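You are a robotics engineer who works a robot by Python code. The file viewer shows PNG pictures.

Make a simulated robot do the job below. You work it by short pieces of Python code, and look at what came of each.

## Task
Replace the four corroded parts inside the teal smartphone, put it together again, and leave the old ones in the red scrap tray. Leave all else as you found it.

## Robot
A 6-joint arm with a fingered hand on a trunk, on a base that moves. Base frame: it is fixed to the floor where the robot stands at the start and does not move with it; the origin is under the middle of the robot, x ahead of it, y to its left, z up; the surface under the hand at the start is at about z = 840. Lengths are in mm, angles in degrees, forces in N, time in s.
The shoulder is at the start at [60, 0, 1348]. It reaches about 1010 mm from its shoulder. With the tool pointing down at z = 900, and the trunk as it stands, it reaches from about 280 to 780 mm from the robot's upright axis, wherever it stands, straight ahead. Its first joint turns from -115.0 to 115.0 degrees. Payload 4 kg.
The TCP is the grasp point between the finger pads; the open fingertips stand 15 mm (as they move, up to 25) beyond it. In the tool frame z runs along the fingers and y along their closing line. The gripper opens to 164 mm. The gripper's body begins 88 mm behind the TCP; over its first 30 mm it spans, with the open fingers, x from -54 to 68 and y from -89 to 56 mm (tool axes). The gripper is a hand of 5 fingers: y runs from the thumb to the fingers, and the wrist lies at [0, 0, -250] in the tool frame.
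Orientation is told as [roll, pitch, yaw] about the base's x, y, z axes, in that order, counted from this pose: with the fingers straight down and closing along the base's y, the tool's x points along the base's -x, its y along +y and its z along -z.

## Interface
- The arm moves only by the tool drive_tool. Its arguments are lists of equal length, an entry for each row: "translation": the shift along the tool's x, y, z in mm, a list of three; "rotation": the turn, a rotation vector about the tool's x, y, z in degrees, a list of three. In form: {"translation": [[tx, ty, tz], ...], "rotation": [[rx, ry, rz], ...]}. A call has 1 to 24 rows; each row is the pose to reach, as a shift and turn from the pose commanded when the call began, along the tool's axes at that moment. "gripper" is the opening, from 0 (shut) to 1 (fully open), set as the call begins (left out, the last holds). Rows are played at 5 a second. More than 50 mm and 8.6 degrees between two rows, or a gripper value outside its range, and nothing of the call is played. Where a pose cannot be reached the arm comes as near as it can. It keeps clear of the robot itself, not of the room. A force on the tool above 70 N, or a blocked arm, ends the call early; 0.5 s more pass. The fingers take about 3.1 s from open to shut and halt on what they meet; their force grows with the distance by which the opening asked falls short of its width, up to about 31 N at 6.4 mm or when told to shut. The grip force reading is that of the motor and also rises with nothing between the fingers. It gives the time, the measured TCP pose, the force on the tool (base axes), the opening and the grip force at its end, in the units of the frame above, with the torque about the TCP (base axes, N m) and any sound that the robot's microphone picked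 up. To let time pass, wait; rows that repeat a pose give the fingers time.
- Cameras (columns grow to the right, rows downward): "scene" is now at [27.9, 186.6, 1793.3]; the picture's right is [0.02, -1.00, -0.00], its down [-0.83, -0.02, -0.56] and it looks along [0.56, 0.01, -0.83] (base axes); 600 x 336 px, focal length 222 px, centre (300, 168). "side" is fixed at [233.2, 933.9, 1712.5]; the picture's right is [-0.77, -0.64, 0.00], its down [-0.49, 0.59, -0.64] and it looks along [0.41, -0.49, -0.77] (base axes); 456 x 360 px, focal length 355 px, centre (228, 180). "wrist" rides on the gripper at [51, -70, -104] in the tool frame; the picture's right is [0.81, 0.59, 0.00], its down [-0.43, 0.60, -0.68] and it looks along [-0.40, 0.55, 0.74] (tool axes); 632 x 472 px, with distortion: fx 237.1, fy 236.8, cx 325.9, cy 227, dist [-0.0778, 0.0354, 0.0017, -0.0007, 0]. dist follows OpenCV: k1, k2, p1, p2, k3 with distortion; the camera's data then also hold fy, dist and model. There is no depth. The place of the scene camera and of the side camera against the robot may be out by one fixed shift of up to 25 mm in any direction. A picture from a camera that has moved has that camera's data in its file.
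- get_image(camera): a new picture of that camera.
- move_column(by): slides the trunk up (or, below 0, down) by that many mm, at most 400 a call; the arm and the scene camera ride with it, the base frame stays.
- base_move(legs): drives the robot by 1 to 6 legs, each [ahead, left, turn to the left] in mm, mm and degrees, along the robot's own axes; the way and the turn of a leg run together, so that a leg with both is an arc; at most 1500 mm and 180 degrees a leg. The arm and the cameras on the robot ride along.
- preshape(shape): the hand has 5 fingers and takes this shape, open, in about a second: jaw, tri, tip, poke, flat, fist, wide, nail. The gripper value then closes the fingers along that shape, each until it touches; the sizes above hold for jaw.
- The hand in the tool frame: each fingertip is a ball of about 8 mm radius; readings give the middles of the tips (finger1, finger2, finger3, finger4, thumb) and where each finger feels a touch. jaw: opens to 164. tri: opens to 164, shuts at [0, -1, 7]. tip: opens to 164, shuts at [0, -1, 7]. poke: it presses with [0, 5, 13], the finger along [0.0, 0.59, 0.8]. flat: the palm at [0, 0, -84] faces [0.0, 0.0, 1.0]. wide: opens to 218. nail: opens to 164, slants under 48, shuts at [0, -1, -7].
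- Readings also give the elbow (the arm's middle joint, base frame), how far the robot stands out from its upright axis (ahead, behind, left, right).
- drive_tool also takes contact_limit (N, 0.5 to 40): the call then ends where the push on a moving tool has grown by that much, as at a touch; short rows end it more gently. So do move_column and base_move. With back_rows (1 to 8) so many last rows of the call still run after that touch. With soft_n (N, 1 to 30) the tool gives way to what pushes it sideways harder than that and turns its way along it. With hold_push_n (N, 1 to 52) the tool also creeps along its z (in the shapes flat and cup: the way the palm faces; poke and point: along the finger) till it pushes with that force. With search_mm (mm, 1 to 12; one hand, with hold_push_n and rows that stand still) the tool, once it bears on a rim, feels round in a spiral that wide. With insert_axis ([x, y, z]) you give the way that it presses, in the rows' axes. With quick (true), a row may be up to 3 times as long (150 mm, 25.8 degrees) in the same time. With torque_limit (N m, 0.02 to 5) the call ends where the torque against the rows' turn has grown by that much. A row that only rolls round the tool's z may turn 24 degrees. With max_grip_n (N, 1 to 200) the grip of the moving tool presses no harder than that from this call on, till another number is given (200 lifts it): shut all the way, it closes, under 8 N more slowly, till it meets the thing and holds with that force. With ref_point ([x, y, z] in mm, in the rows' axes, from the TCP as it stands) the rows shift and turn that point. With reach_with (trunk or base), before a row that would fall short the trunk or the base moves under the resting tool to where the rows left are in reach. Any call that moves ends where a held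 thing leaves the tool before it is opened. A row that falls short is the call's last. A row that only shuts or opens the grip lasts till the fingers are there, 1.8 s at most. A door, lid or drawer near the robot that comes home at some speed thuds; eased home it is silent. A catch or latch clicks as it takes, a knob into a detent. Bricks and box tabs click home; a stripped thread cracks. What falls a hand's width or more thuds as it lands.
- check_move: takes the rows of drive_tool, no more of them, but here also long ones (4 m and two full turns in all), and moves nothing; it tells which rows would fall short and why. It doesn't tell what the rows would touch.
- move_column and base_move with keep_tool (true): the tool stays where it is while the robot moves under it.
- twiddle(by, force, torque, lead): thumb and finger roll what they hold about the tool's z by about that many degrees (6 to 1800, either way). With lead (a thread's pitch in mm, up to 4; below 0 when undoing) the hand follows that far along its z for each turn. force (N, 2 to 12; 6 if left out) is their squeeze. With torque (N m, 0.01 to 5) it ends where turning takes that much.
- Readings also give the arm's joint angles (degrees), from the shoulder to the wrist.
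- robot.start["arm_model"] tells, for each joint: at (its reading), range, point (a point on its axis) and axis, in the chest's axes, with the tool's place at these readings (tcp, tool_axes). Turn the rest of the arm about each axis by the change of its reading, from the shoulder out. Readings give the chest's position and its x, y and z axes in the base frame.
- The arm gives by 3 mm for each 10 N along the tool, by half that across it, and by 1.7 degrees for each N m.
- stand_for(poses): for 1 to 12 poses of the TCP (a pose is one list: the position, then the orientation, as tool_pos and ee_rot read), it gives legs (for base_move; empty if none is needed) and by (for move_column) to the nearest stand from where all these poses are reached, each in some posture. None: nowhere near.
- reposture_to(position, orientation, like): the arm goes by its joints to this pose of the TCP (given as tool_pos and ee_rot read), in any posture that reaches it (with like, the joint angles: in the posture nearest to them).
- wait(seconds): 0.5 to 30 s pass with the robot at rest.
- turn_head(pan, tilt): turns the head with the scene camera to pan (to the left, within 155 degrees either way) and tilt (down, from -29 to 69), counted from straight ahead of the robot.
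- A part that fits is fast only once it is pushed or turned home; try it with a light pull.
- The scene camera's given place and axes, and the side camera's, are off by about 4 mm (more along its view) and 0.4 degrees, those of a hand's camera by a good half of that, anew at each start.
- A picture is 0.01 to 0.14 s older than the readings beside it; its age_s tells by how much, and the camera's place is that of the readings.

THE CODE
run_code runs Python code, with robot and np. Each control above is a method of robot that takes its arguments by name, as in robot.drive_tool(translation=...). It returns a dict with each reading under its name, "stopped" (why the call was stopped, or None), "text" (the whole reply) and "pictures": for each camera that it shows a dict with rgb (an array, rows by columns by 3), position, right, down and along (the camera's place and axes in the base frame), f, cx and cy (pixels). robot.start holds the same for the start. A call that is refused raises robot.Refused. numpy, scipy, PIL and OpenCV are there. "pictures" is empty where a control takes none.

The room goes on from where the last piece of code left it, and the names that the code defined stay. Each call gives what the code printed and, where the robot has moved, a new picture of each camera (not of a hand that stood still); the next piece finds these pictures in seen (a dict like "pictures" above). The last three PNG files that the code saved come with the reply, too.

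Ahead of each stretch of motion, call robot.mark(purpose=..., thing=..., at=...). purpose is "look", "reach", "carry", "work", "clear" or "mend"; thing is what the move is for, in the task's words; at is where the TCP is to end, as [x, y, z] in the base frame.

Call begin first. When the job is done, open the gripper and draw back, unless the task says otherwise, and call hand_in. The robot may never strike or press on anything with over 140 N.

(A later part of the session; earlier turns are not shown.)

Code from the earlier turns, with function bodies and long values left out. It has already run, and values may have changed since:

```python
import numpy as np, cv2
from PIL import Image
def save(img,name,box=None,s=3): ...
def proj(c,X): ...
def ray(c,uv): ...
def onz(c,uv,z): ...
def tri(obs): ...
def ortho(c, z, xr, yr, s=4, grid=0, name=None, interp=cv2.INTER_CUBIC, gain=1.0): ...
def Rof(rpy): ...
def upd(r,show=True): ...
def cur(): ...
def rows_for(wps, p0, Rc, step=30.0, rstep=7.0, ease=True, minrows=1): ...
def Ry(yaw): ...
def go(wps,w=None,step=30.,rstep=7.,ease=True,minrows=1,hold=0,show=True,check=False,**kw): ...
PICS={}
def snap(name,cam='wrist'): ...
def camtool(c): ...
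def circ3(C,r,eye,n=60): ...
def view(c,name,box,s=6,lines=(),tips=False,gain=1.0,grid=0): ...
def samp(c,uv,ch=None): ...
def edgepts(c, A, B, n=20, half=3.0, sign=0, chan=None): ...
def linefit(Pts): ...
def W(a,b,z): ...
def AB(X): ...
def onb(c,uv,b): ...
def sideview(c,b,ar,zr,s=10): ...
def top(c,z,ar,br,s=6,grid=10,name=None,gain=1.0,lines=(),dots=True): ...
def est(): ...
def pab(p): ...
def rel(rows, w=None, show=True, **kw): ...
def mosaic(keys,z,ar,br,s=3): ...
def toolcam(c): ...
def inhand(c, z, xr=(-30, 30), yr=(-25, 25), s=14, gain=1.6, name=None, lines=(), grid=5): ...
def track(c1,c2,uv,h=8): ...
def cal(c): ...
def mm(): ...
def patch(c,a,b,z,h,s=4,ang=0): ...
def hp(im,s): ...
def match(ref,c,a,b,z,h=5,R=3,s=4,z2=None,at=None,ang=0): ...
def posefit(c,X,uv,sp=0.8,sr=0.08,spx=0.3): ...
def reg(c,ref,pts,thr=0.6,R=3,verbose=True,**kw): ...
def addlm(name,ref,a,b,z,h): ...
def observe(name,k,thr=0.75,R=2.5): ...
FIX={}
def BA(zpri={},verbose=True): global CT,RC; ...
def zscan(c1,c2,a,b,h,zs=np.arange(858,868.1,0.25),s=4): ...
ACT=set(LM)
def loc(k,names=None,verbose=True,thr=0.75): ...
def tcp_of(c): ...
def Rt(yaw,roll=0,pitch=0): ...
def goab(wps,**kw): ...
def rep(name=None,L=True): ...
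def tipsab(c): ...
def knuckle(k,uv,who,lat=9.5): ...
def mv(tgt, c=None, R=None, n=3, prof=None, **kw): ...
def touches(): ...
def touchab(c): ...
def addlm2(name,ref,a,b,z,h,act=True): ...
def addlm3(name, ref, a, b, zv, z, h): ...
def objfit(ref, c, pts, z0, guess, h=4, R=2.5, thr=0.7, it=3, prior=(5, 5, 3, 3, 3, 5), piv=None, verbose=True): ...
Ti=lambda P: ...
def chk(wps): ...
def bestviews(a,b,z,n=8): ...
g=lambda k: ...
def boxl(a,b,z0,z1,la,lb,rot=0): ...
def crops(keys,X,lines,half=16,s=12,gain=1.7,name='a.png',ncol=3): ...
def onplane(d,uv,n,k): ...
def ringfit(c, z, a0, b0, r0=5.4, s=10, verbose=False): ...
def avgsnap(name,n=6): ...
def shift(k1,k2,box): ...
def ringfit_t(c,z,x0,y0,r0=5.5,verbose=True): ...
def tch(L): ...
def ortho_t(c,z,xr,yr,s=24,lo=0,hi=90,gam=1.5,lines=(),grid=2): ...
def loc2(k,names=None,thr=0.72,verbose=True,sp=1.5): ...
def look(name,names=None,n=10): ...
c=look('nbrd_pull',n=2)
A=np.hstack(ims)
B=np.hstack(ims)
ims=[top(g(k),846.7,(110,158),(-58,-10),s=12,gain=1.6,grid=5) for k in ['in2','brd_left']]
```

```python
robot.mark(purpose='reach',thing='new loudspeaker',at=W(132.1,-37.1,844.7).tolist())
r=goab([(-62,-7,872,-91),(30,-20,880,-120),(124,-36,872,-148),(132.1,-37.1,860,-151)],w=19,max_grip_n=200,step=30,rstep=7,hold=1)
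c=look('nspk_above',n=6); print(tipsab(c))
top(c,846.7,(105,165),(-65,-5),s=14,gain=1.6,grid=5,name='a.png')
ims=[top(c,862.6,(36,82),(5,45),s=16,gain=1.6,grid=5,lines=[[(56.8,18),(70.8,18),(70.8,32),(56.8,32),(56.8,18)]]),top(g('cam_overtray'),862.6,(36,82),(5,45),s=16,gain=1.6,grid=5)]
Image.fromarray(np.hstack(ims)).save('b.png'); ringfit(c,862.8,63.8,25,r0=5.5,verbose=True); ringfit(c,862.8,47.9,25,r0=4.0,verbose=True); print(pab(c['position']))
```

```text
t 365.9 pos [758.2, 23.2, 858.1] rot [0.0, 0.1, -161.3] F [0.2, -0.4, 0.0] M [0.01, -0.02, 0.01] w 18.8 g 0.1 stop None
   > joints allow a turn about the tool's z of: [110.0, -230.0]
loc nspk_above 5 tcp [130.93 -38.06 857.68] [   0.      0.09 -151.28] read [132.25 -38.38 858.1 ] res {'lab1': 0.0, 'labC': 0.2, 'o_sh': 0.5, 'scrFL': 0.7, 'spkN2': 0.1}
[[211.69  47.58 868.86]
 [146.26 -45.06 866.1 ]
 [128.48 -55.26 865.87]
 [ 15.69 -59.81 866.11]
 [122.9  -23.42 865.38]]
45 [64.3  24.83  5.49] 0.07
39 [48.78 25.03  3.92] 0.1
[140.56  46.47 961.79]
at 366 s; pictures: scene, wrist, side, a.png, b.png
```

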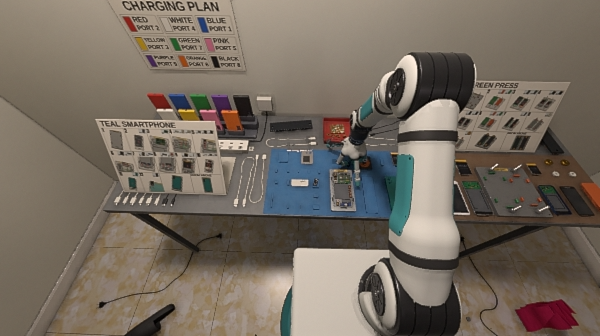

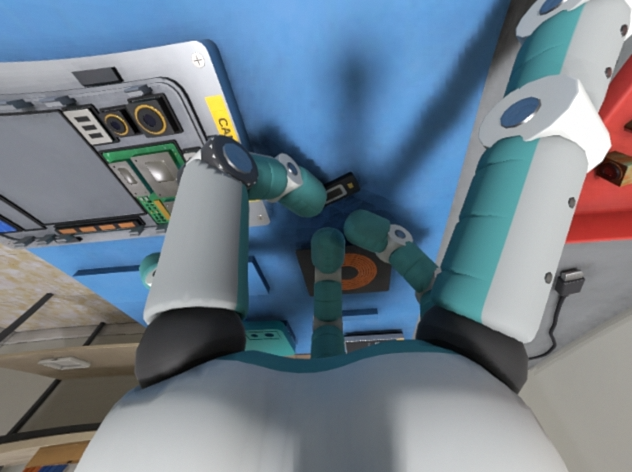

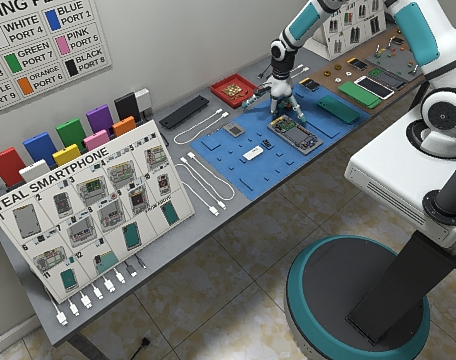

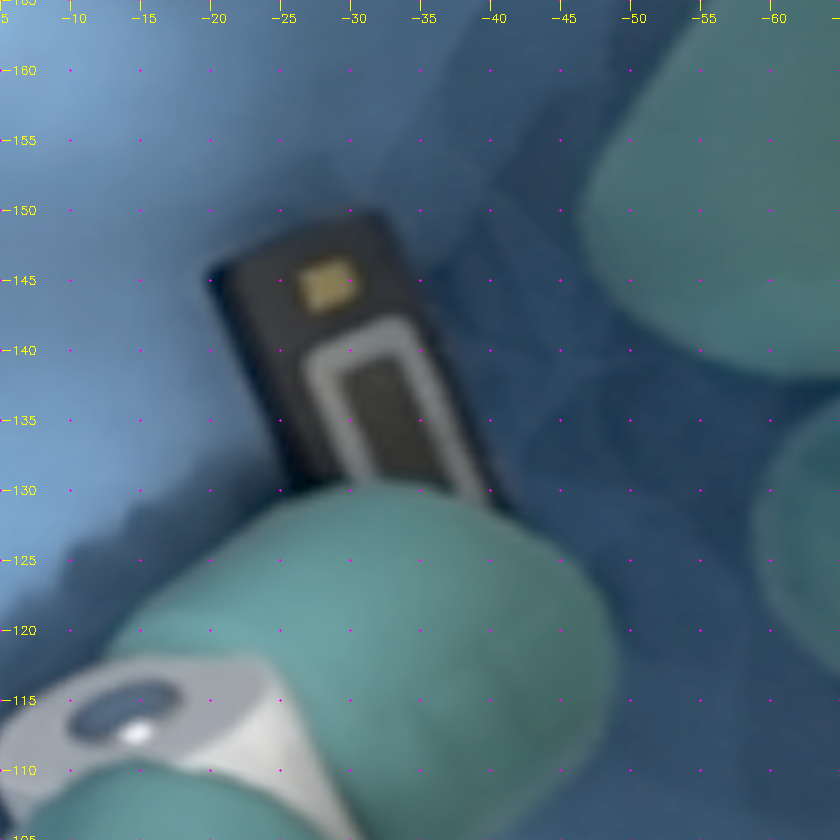

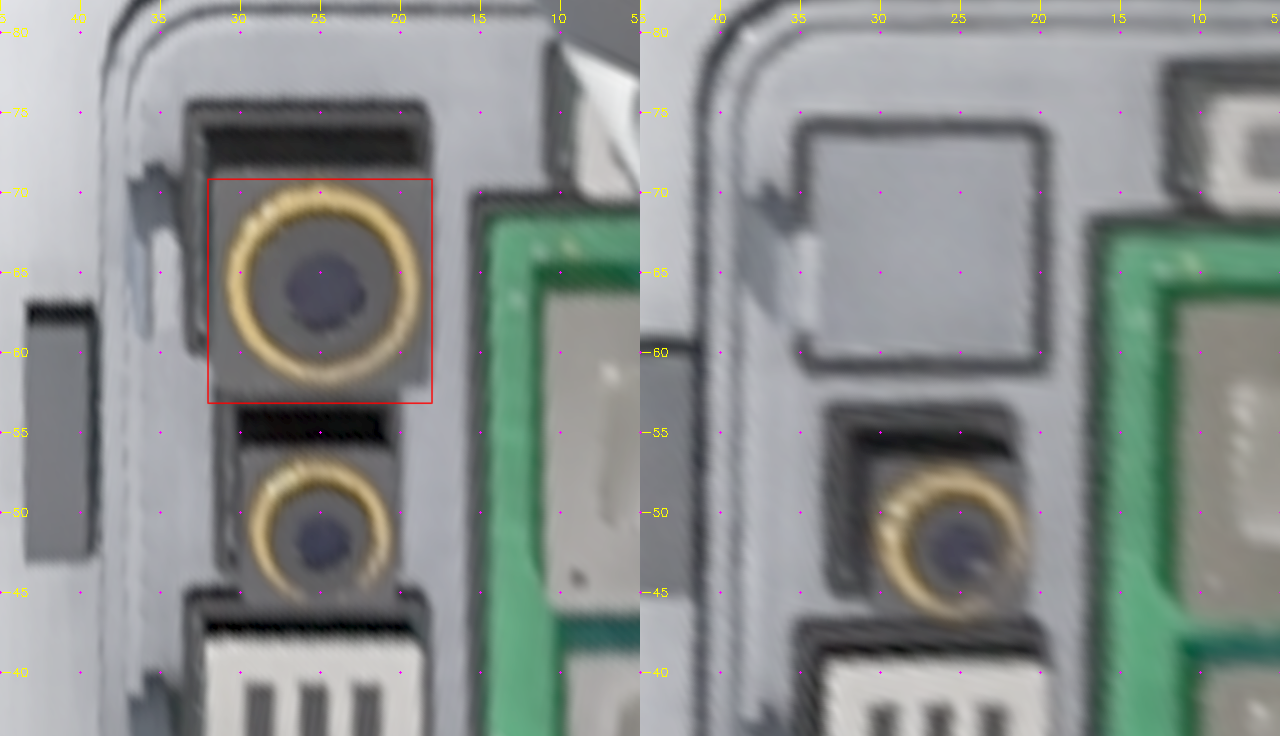

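```python
for n in ['spkN1','spkN2']: ACT.discard(n)
r=mv((131.5,-36.7,844.4),c,prof=[(0.7,0.35),(1,0.7),(1,0.9),(1,1),(1,1)],contact_limit=2.0)
c=look('nspk_touch',n=6); touchab(c); print(tipsab(c))
A=ortho_t(c,-2,(-14,26),(-16,14),s=18,hi=170,gam=1.4,lines=[[(-12.5,-7.95),(19.5,-7.95),(19.5,4.55),(-12.5,4.55),(-12.5,-7.95)]]); Image.fromarray(A).save('a.png')
```

```text
cmd d [  0.57   1.36 -13.28]
t 367.0 pos [758.2, 24.4, 845.0] rot [0.0, 0.1, -161.2] F [0.7, -0.4, -0.3] M [-0.01, 0.0, 0.01] w 18.8 g 0.2 stop None
   > joints allow a turn about the tool's z of: [110.0, -230.0]
loc nspk_touch 2 tcp [131.88 -36.82 844.65] [   0.      0.1  -151.16] read [132.04 -37.2  845.  ] res {'labC': 0.5, 'scrFL': 0.2}
[[212.46  49.   855.84]
 [147.23 -43.78 853.07]
 [129.46 -54.02 852.84]
 [ 16.69 -58.82 853.06]
 [123.81 -22.2  852.35]]
at 367 s; pictures: scene, wrist, side, a.png
```

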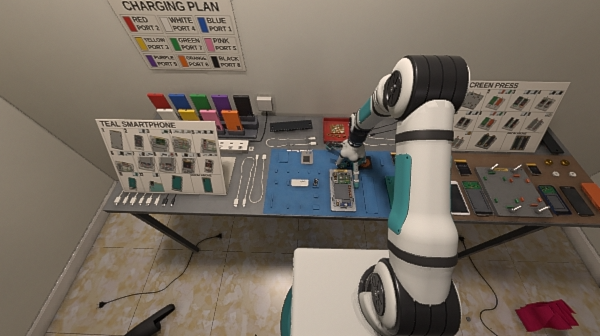

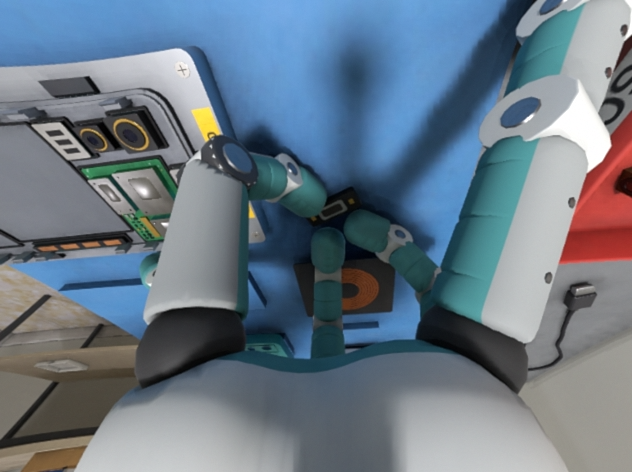

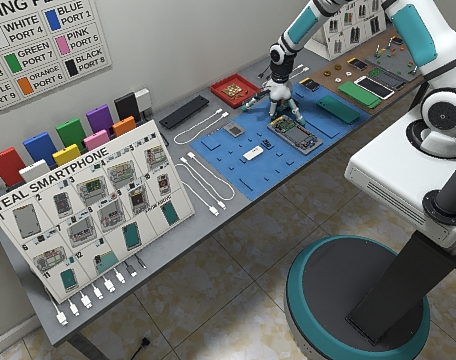

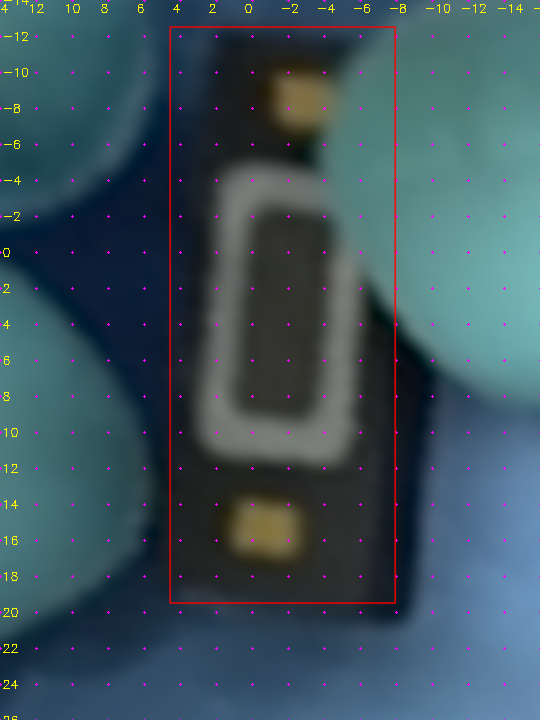

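```python
r=rel([(0,0,-0.2),(0,0,-0.4)]+[(0,0,-0.4)]*4,w=0,max_grip_n=2.5)
avgsnap('nspk_grip',4); c=cal('nspk_grip'); touchab(c)
if r['width']<12 and r['width']>6:
    robot.mark(purpose='carry',thing='new loudspeaker',at=W(-50.7,-14.3,862).tolist())
    r=rel([(0,0,1.5),(0,0,4),(0,0,7),(0,0,7),(0,0,7)],max_grip_n=2); avgsnap('nspk_l1',6); touchab(cal('nspk_l1'))
ims=[ortho_t(cal(k),-1.5,(-14,26),(-14,10),s=18,hi=150,gam=1.5) for k in ['nspk_grip','nspk_l1'] if k in PICS]
Image.fromarray(np.hstack(ims)).save('a.png')
```

```text
t 368.8 pos [758.6, 24.8, 845.5] rot [0.0, 0.0, -161.2] F [-0.3, 0.1, 1.4] M [0.03, 0.09, 0.04] w 11.0 g 2.5 stop None
   > mean force: [-0.09, -0.14, 0.49]
   > touch: [-, [6.3, 4.9, -2.2], [-7.1, 5.4, -0.7], [-105.4, -33.8, 4.0], [-1.4, -8.3, -1.3]]
   > joints allow a turn about the tool's z of: [110.0, -230.0]
  touch f2 [140.24 -37.99 847.7 ] off [-1.5 -6.5  6.4]
  touch f3 [128.75 -44.89 846.2 ] off [ 0.  -5.8  7.6]
  touch f4 [ 23.73 -57.99 841.5 ] off [-0.9 -0.4  7.8]
  touch th [127.13 -30.14 846.8 ] off [-1.8  4.6  6. ]
t 369.9 pos [757.9, 24.6, 852.3] rot [0.0, 0.1, -161.2] F [-0.1, 1.0, -0.8] M [-0.02, 0.0, -0.03] w 11.4 g 1.9 stop None
   > mean force: [0.15, 0.08, 0.46]
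   > touch: [-, [9.3, 4.7, 0.1], [-9.4, 4.2, -0.3], -, [-0.8, -8.1, -1.5]]
   > joints allow a turn about the tool's z of: [110.0, -230.0]
  touch f2 [142.12 -36.69 852.22] off [ 1.  -5.8  7.1]
  touch f3 [125.5  -45.27 852.58] off [-1.4 -7.2  7.2]
  touch th [127.09 -30.35 853.8 ] off [-1.4  5.5  6.4]
at 370 s; pictures: scene, wrist, side, a.png
```

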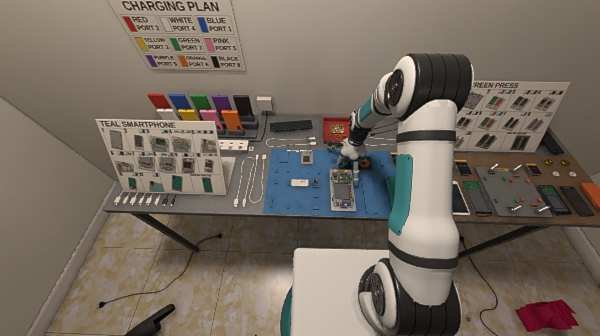

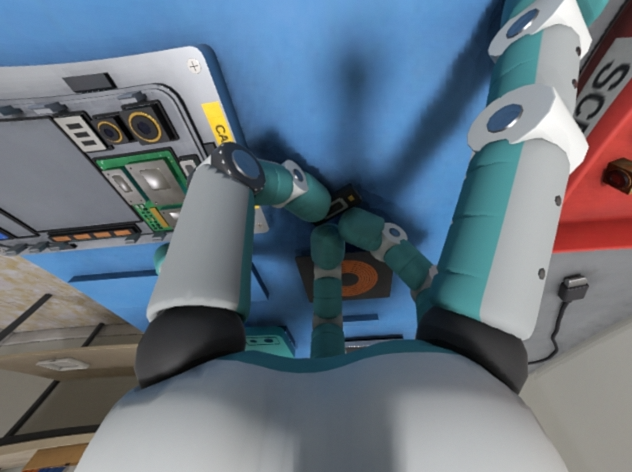

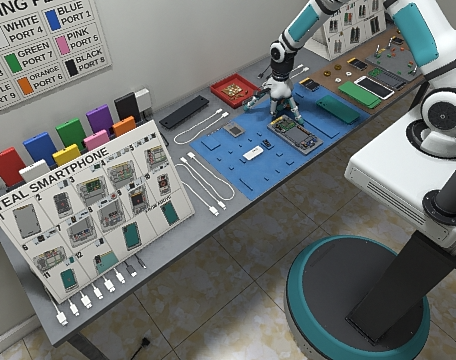

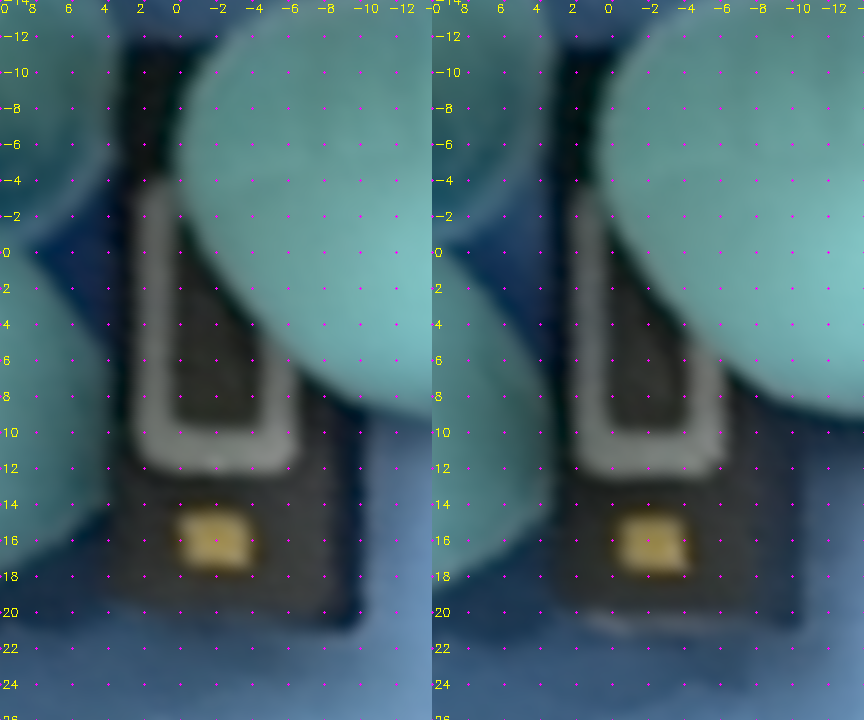

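```python
r=goab([(128,-36,868,-148),(100,-32,876,-138),(-20,-18,876,-98),(-48,-15,873,-90.5),(-50.6,-14.85,867,-90)],step=25,rstep=7,hold=2)
c=look('nspk_over',n=10); touchab(c)
A=top(c,858,(-70,-36),(-38,18),s=18,gain=1.5,grid=5)
B=top(FIX['nbrd_above'] if False else g('brd_above'),858,(-70,-36),(-38,18),s=18,gain=1.5,grid=5)
Image.fromarray(np.vstack([A,B])).save('a.png')
ims=[ortho_t(cal(k),-1.5,(-14,26),(-14,10),s=18,hi=150,gam=1.5) for k in ['nspk_l1','nspk_over']]
Image.fromarray(np.hstack(ims)).save('b.png')
```

```text
t 373.0 pos [582.8, 78.8, 869.4] rot [-0.4, 0.1, -100.0] F [-0.4, -0.4, -0.2] M [-0.01, 0.0, -0.02] w 11.4 g 2.4 stop None
   > mean force: [0.16, 0.6, 0.13]
   > touch: [-, -, [-8.4, 4.3, -0.3], -, [-4.7, -8.0, -0.5]]
   > joints allow a turn about the tool's z of: [170.0, -170.0]
loc nspk_over 9 tcp [-49.47 -13.97 868.61] [ -0.39   0.11 -89.96] read [-50.17 -14.24 869.4 ] res {'coin2': 0.2, 'frNL': 0.1, 'jack': 0.1, 'jigNL2': 0.2, 'pkNL': 0.2, 'scrNL2': 0.5, 'stopLb': 0.1, 'stopNL': 0.4, 'stopNR': 0.1}
  touch f3 [-45.16 -22.36 868.87] off [-0.4 -7.1  7.2]
  touch th [-57.46 -18.67 869.16] off [-5.3  5.6  7.4]
at 373 s; pictures: scene, wrist, side, a.png, b.png
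```

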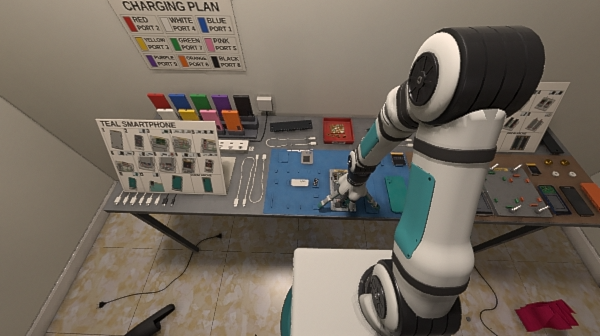

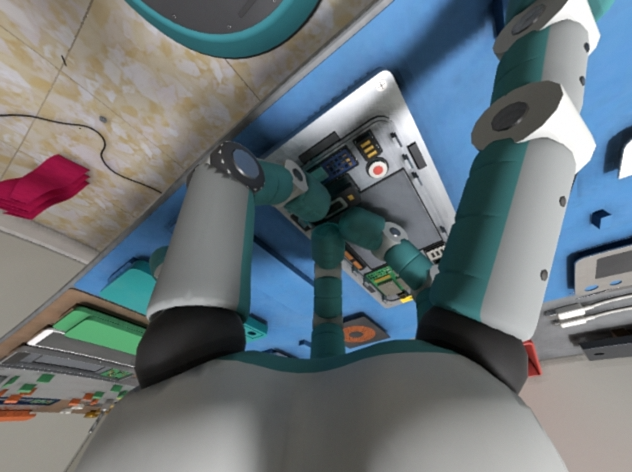

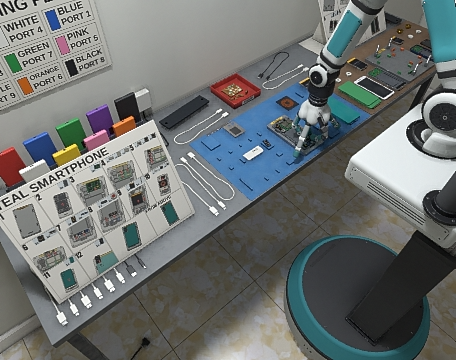

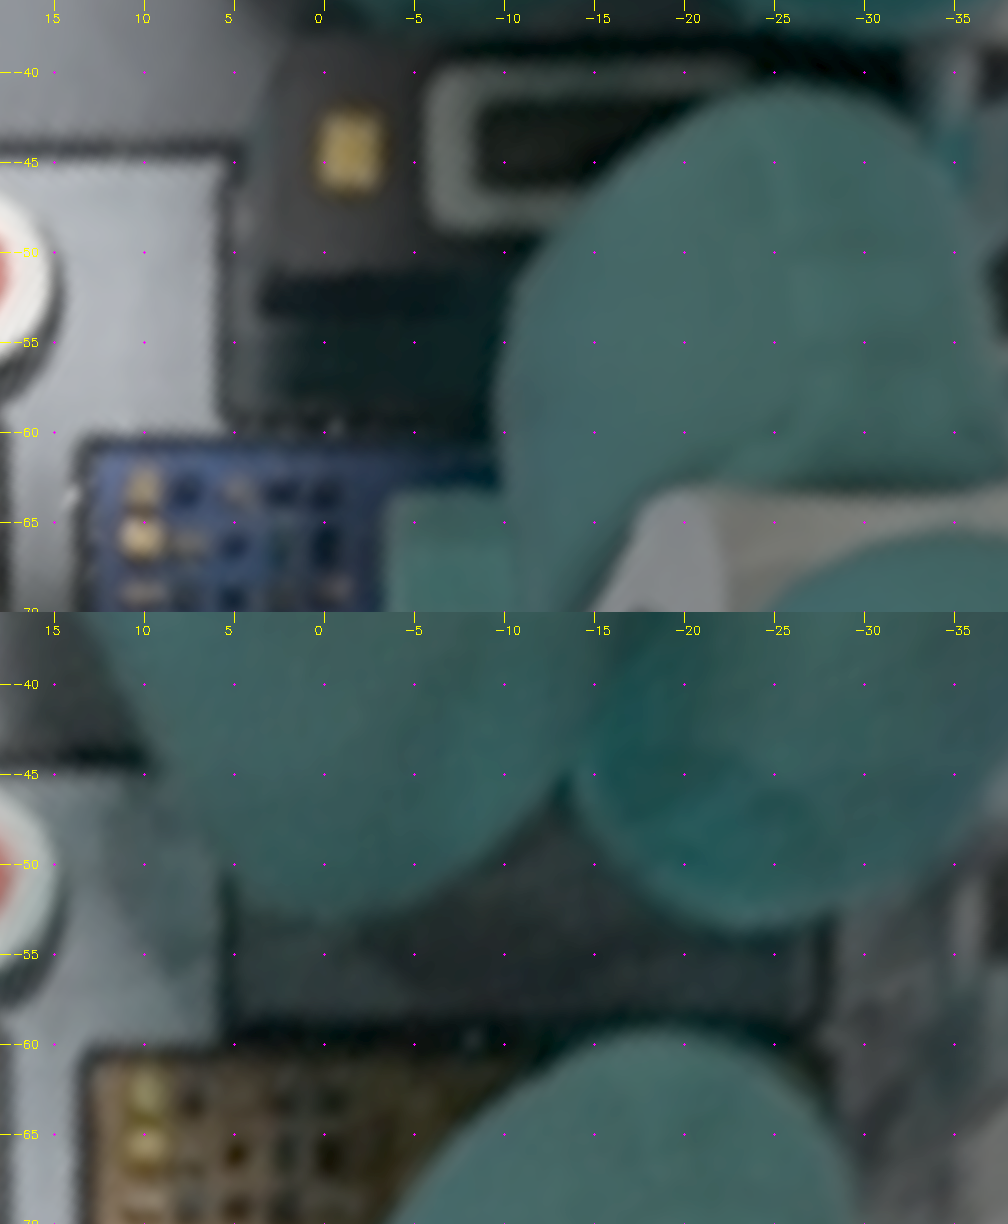

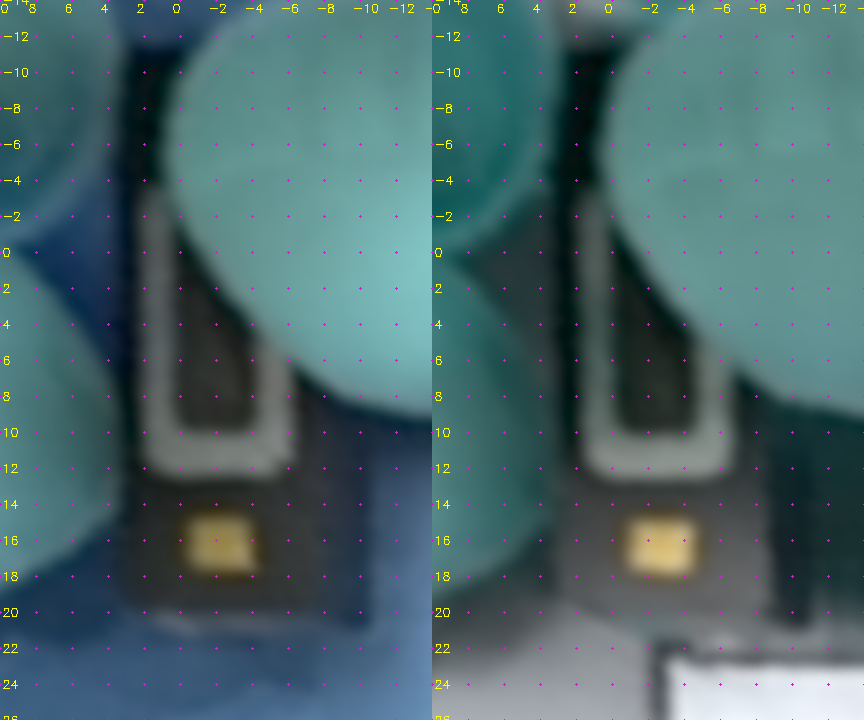

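```python
r=rel([(-0.6,-0.5,-1.6),(-1.05,-0.9,-3.2),(-1.05,-0.9,-4.0),(-1.05,-0.9,-4.0),(-1.05,-0.9,-4.0)])
c=look('nspk_low',n=8); touchab(c)
A=top(c,862.5,(-66,-38),(-35,15),s=20,gain=1.5,grid=5,lines=[[(-46.2,5.1),(-46.2,-26.9),(-58.6,-26.9),(-58.6,5.1),(-46.2,5.1)]])
B=top(g('spk_above'),862.5,(-66,-38),(-35,15),s=20,gain=1.5,grid=5,lines=[[(-46.2,5.1),(-46.2,-26.9),(-58.6,-26.9),(-58.6,5.1),(-46.2,5.1)]])
Image.fromarray(np.vstack([A,B])).save('a.png'); print(shift('nspk_over','nspk_low',(343,191,355,202)))
```

```text
t 374.1 pos [580.0, 78.6, 864.5] rot [-0.4, 0.1, -100.1] F [0.2, -0.6, -0.5] M [-0.01, 0.0, 0.01] w 11.4 g 1.4 stop None
   > mean force: [0.06, -0.01, -0.05]
   > touch: [-, -, [-8.3, 3.4, -1.3], -, [-4.7, -7.7, -1.8]]
   > joints allow a turn about the tool's z of: [170.0, -170.0]
loc nspk_low 9 tcp [-51.15 -15.35 864.31] [ -0.39   0.11 -90.06] read [-52.89 -14.93 864.5 ] res {'coin2': 0.1, 'frNL': 0.3, 'jack': 0.1, 'jigNL2': 0.1, 'pkNL': 0.2, 'scrNL2': 0.5, 'stopLb': 0.1, 'stopNL': 0.2, 'stopNR': 0.4}
  touch f3 [-47.75 -23.66 865.57] off [-0.3 -8.   6.2]
  touch th [-58.85 -20.05 866.15] off [-5.3  5.9  6.1]
(array([ 0.  , -0.  ,  1.01, -3.  ]), np.float64(3.61))
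at 374 s; pictures: scene, wrist, side, a.png
```

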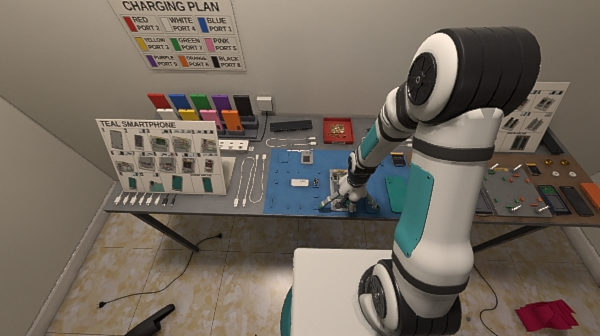

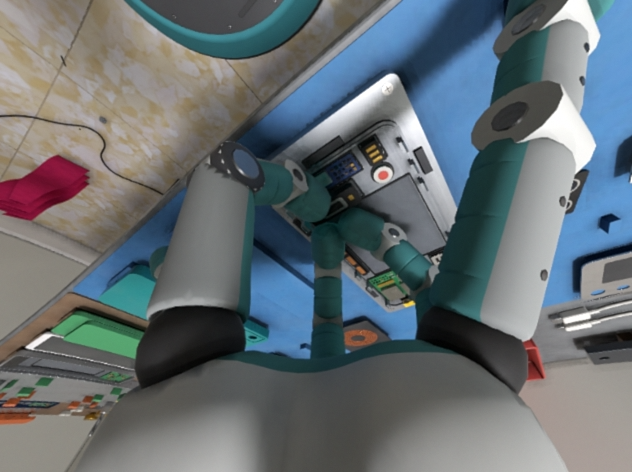

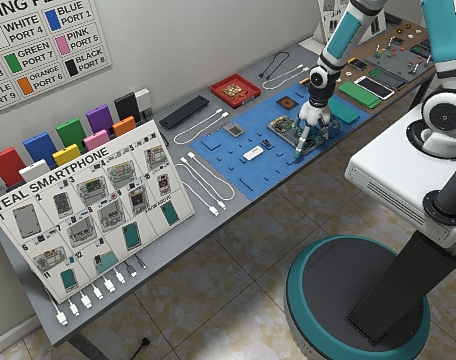

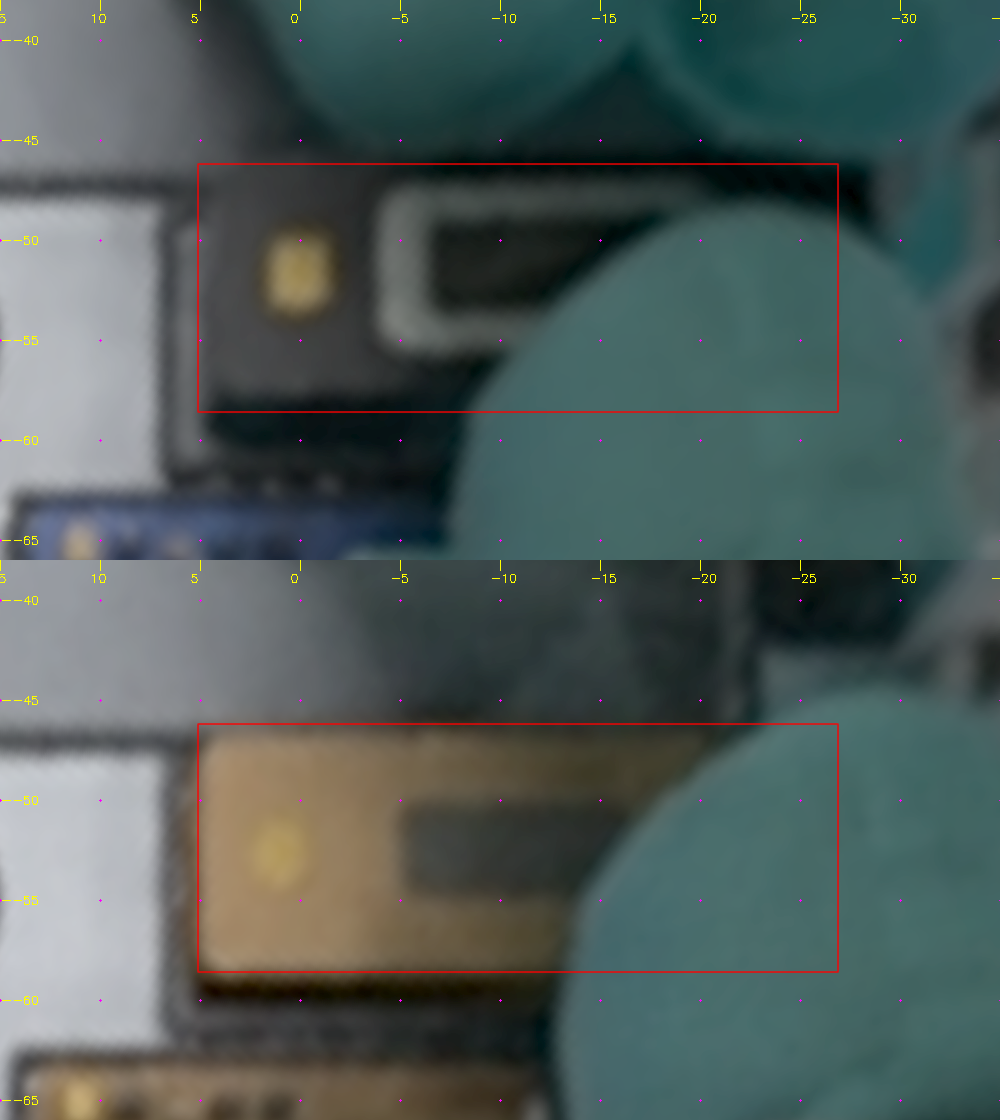

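```python
robot.mark(purpose='work',thing='new loudspeaker (press home)',at=W(-50.6,-15,862).tolist())
r=rel([(0.45,0.3,-0.5),(0.55,0.35,-1.3),(0.55,0.35,-2.1),(0.55,0.35,-2.5),(0.55,0.35,-2.5),(0.55,0.35,-2.5)])
c=look('nspk_in',n=4); touchab(c)
Ls=[[(-46.2,5.1),(-46.2,-26.9),(-58.6,-26.9),(-58.6,5.1),(-46.2,5.1)]]
A=top(c,862.5,(-66,-38),(-35,15),s=20,gain=1.5,grid=5,lines=Ls)
B=top(g('spk_above'),862.5,(-66,-38),(-35,15),s=20,gain=1.5,grid=5,lines=Ls)
Image.fromarray(np.vstack([A,B])).save('a.png'); print(shift('nspk_over','nspk_in',(343,191,355,202)))
```

```text
t 375.4 pos [582.0, 77.3, 862.9] rot [-0.4, 0.1, -100.1] F [0.5, -0.5, 0.4] M [-0.02, 0.03, 0.01] w 11.0 g 1.4 stop None
   > mean force: [-0.11, -0.28, 0.34]
   > touch: [-, [7.3, 4.9, -1.9], [-7.5, 4.0, -0.4], -, [-4.2, -8.0, -1.1]]
   > joints allow a turn about the tool's z of: [170.0, -170.0]
loc nspk_in 9 tcp [-50.1  -15.83 862.08] [ -0.39   0.11 -90.06] read [-50.69 -15.86 862.9 ] res {'coin2': 0.1, 'frNL': 0.2, 'jack': 0.1, 'jigNL2': 0.2, 'pkNL': 0.2, 'scrNL2': 0.6, 'stopLb': 0.1, 'stopNL': 0.2, 'stopNR': 0.4}
  touch f2 [-45.18  -8.54 863.96] off [-0.9 -5.7  5.5]
  touch f3 [-46.11 -23.33 862.44] off [ 0.5 -7.4  7.1]
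  touch th [-58.1  -20.02 863.23] off [-4.8  5.6  6.8]
(array([0.18, 0.36, 0.99, 0.26]), np.float64(3.15))
at 375 s; pictures: scene, wrist, side, a.png
```

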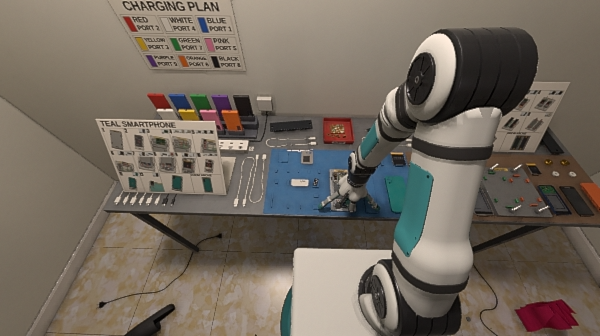

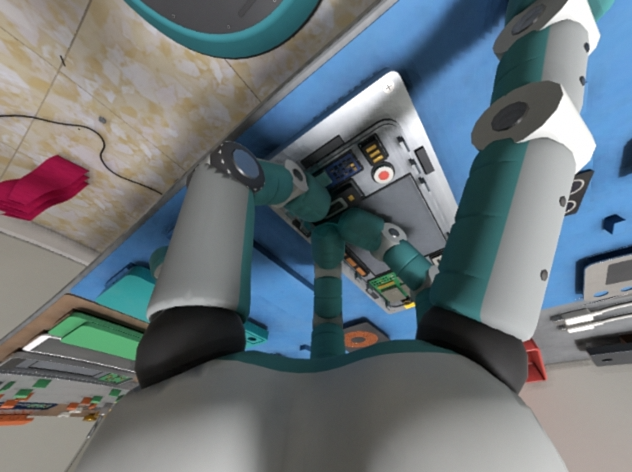

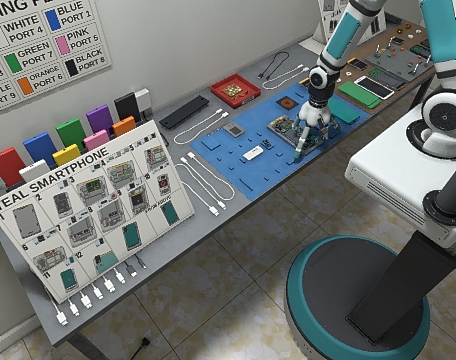

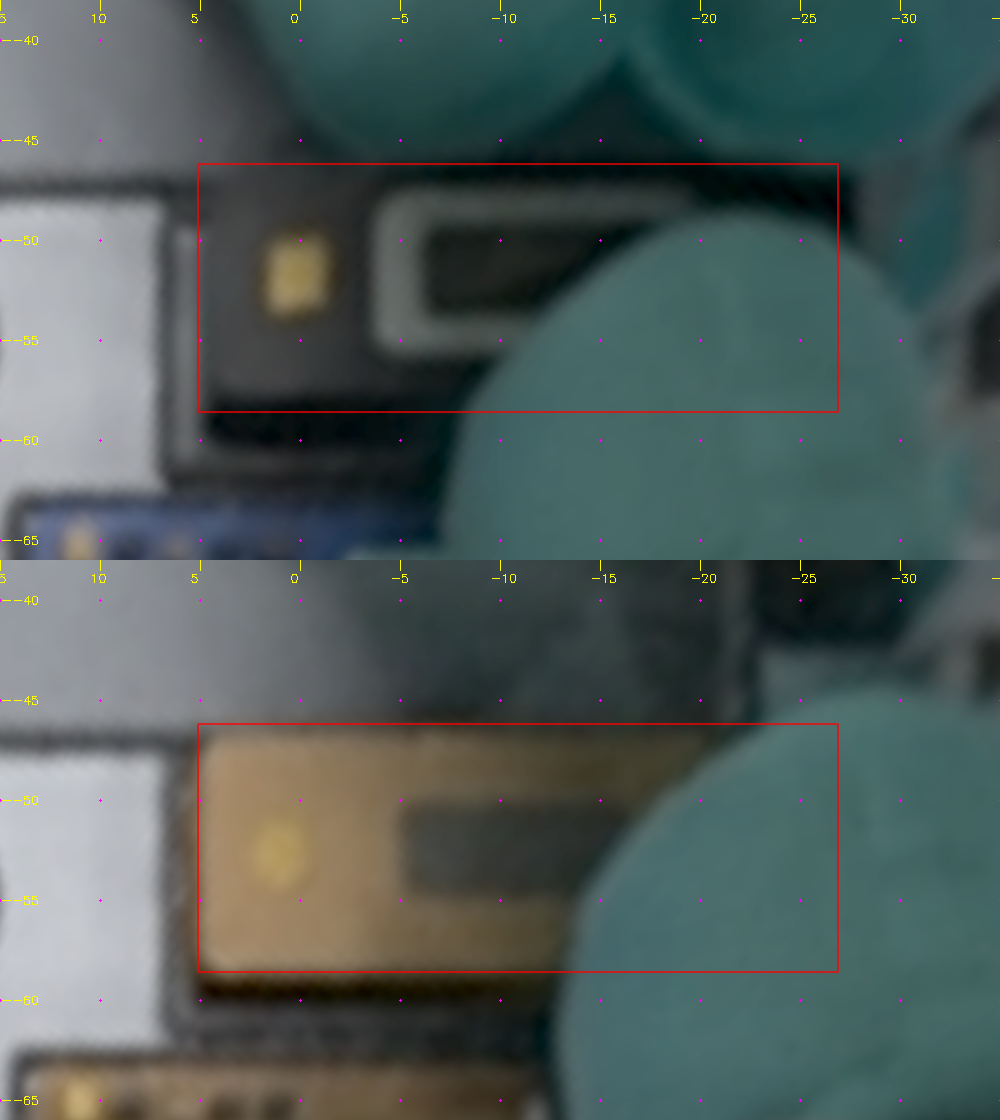

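```python
r=rel([(-0.25,0.4,0),(-0.5,0.8,-0.1),(-0.5,0.9,-0.5),(-0.5,0.9,-0.5),(-0.5,0.9,-0.5)])
c=look('nspk_in2',n=4); touchab(c)
A=top(c,862.5,(-66,-38),(-35,15),s=20,gain=1.5,grid=5,lines=Ls)
Image.fromarray(np.vstack([A,B])).save('a.png'); print(shift('nspk_over','nspk_in2',(343,191,355,202)))
```

```text
t 376.5 pos [582.4, 77.5, 861.4] rot [-0.4, 0.1, -100.1] F [0.0, 1.1, 0.9] M [0.03, 0.0, 0.0] w 11.0 g 2.1 stop None
   > mean force: [-0.19, 0.55, 0.76]
   > touch: [-, [7.3, 4.9, -1.6], [-7.8, 3.5, -1.3], -, [-1.4, -8.0, -0.7]]
   > joints allow a turn about the tool's z of: [170.0, -170.0]
loc nspk_in2 9 tcp [-50.09 -15.08 860.75] [ -0.38   0.11 -90.05] read [-50.33 -15.59 861.4 ] res {'coin2': 0.1, 'frNL': 0.1, 'jack': 0.1, 'jigNL2': 0.3, 'pkNL': 0.3, 'scrNL2': 0.6, 'stopLb': 0.2, 'stopNL': 0.2, 'stopNR': 0.7}
  touch f2 [-45.17  -7.79 862.33] off [-0.9 -5.7  5.8]
  touch f3 [-46.58 -22.88 862.01] off [ 0.  -8.   6.4]
  touch th [-58.08 -16.47 861.5 ] off [-2.   5.6  7.2]
(array([ 0.57,  1.86,  1.06, -0.3 ]), np.float64(2.87))
at 377 s; pictures: scene, wrist, side, a.png
```

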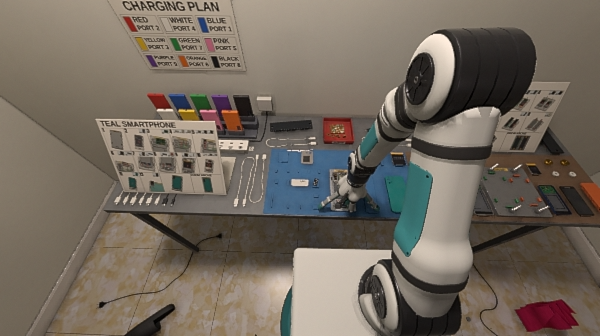

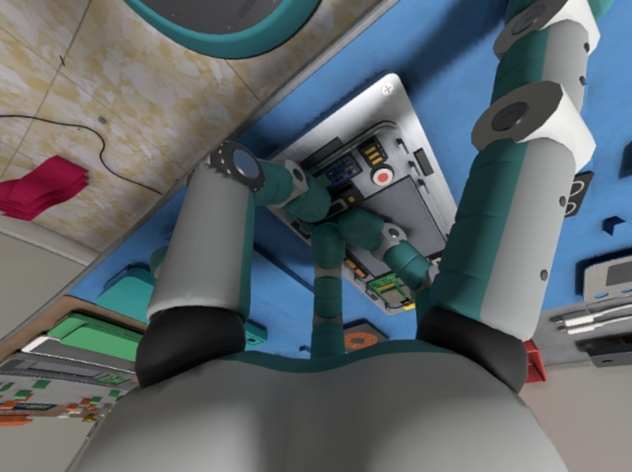

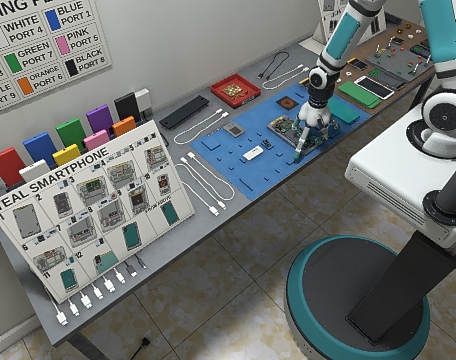

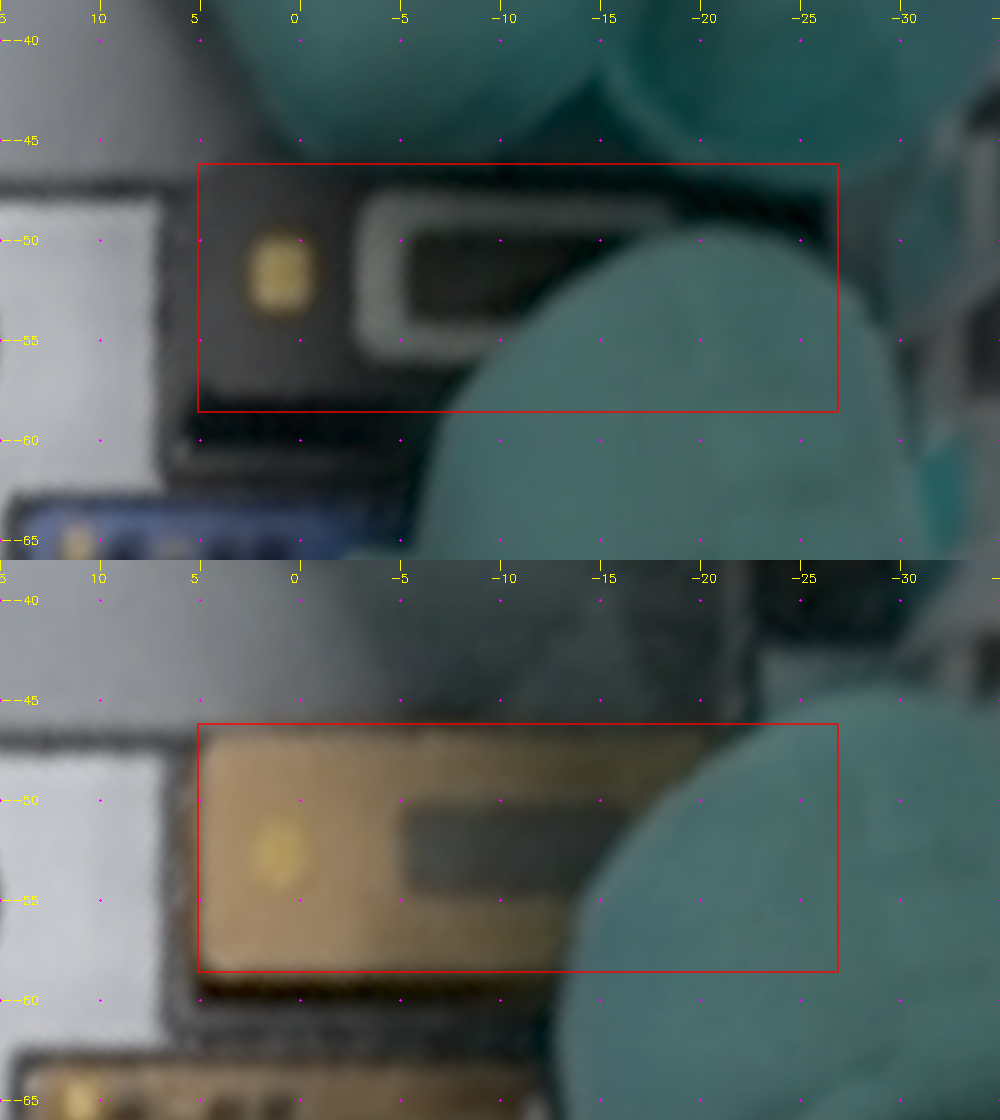

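```python
r=rel([(-0.35,0,0),(-0.7,-0.05,0),(-0.8,-0.1,-0.1),(-0.8,-0.1,-0.1),(-0.8,-0.1,-0.1)])
c=look('nspk_in3',n=4); touchab(c)
A=top(c,862.5,(-66,-38),(-35,15),s=20,gain=1.5,grid=5,lines=Ls)
Image.fromarray(np.vstack([A,B])).save('a.png')
```

```text
t 377.6 pos [581.7, 78.3, 860.5] rot [-0.4, 0.1, -100.1] F [2.8, -2.0, 1.1] M [0.03, 0.02, 0.01] w 10.8 g 2.0 stop None
   > mean force: [1.06, -1.67, 1.01]
   > touch: [-, [8.1, 4.7, 0.3], [-8.4, 6.1, -0.3], -, [-0.4, -10.5, -0.9]]
   > joints allow a turn about the tool's z of: [170.0, -170.0]
   > heard: snap
loc nspk_in3 9 tcp [-50.63 -14.67 860.37] [ -0.39   0.11 -90.05] read [-51.16 -14.93 860.5 ] res {'coin2': 0.1, 'frNL': 0.1, 'jack': 0.2, 'jigNL2': 0.2, 'pkNL': 0.3, 'scrNL2': 0.4, 'stopLb': 0.1, 'stopNL': 0.1, 'stopNR': 0.2}
  touch f2 [-45.93  -6.57 860.06] off [ 0.  -6.7  6.6]
  touch f3 [-44.54 -23.07 860.62] off [-0.4 -5.4  6.3]
  touch th [-61.13 -15.06 861.34] off [-1.   3.1  7. ]
at 378 s; pictures: scene, wrist, side, a.png
```

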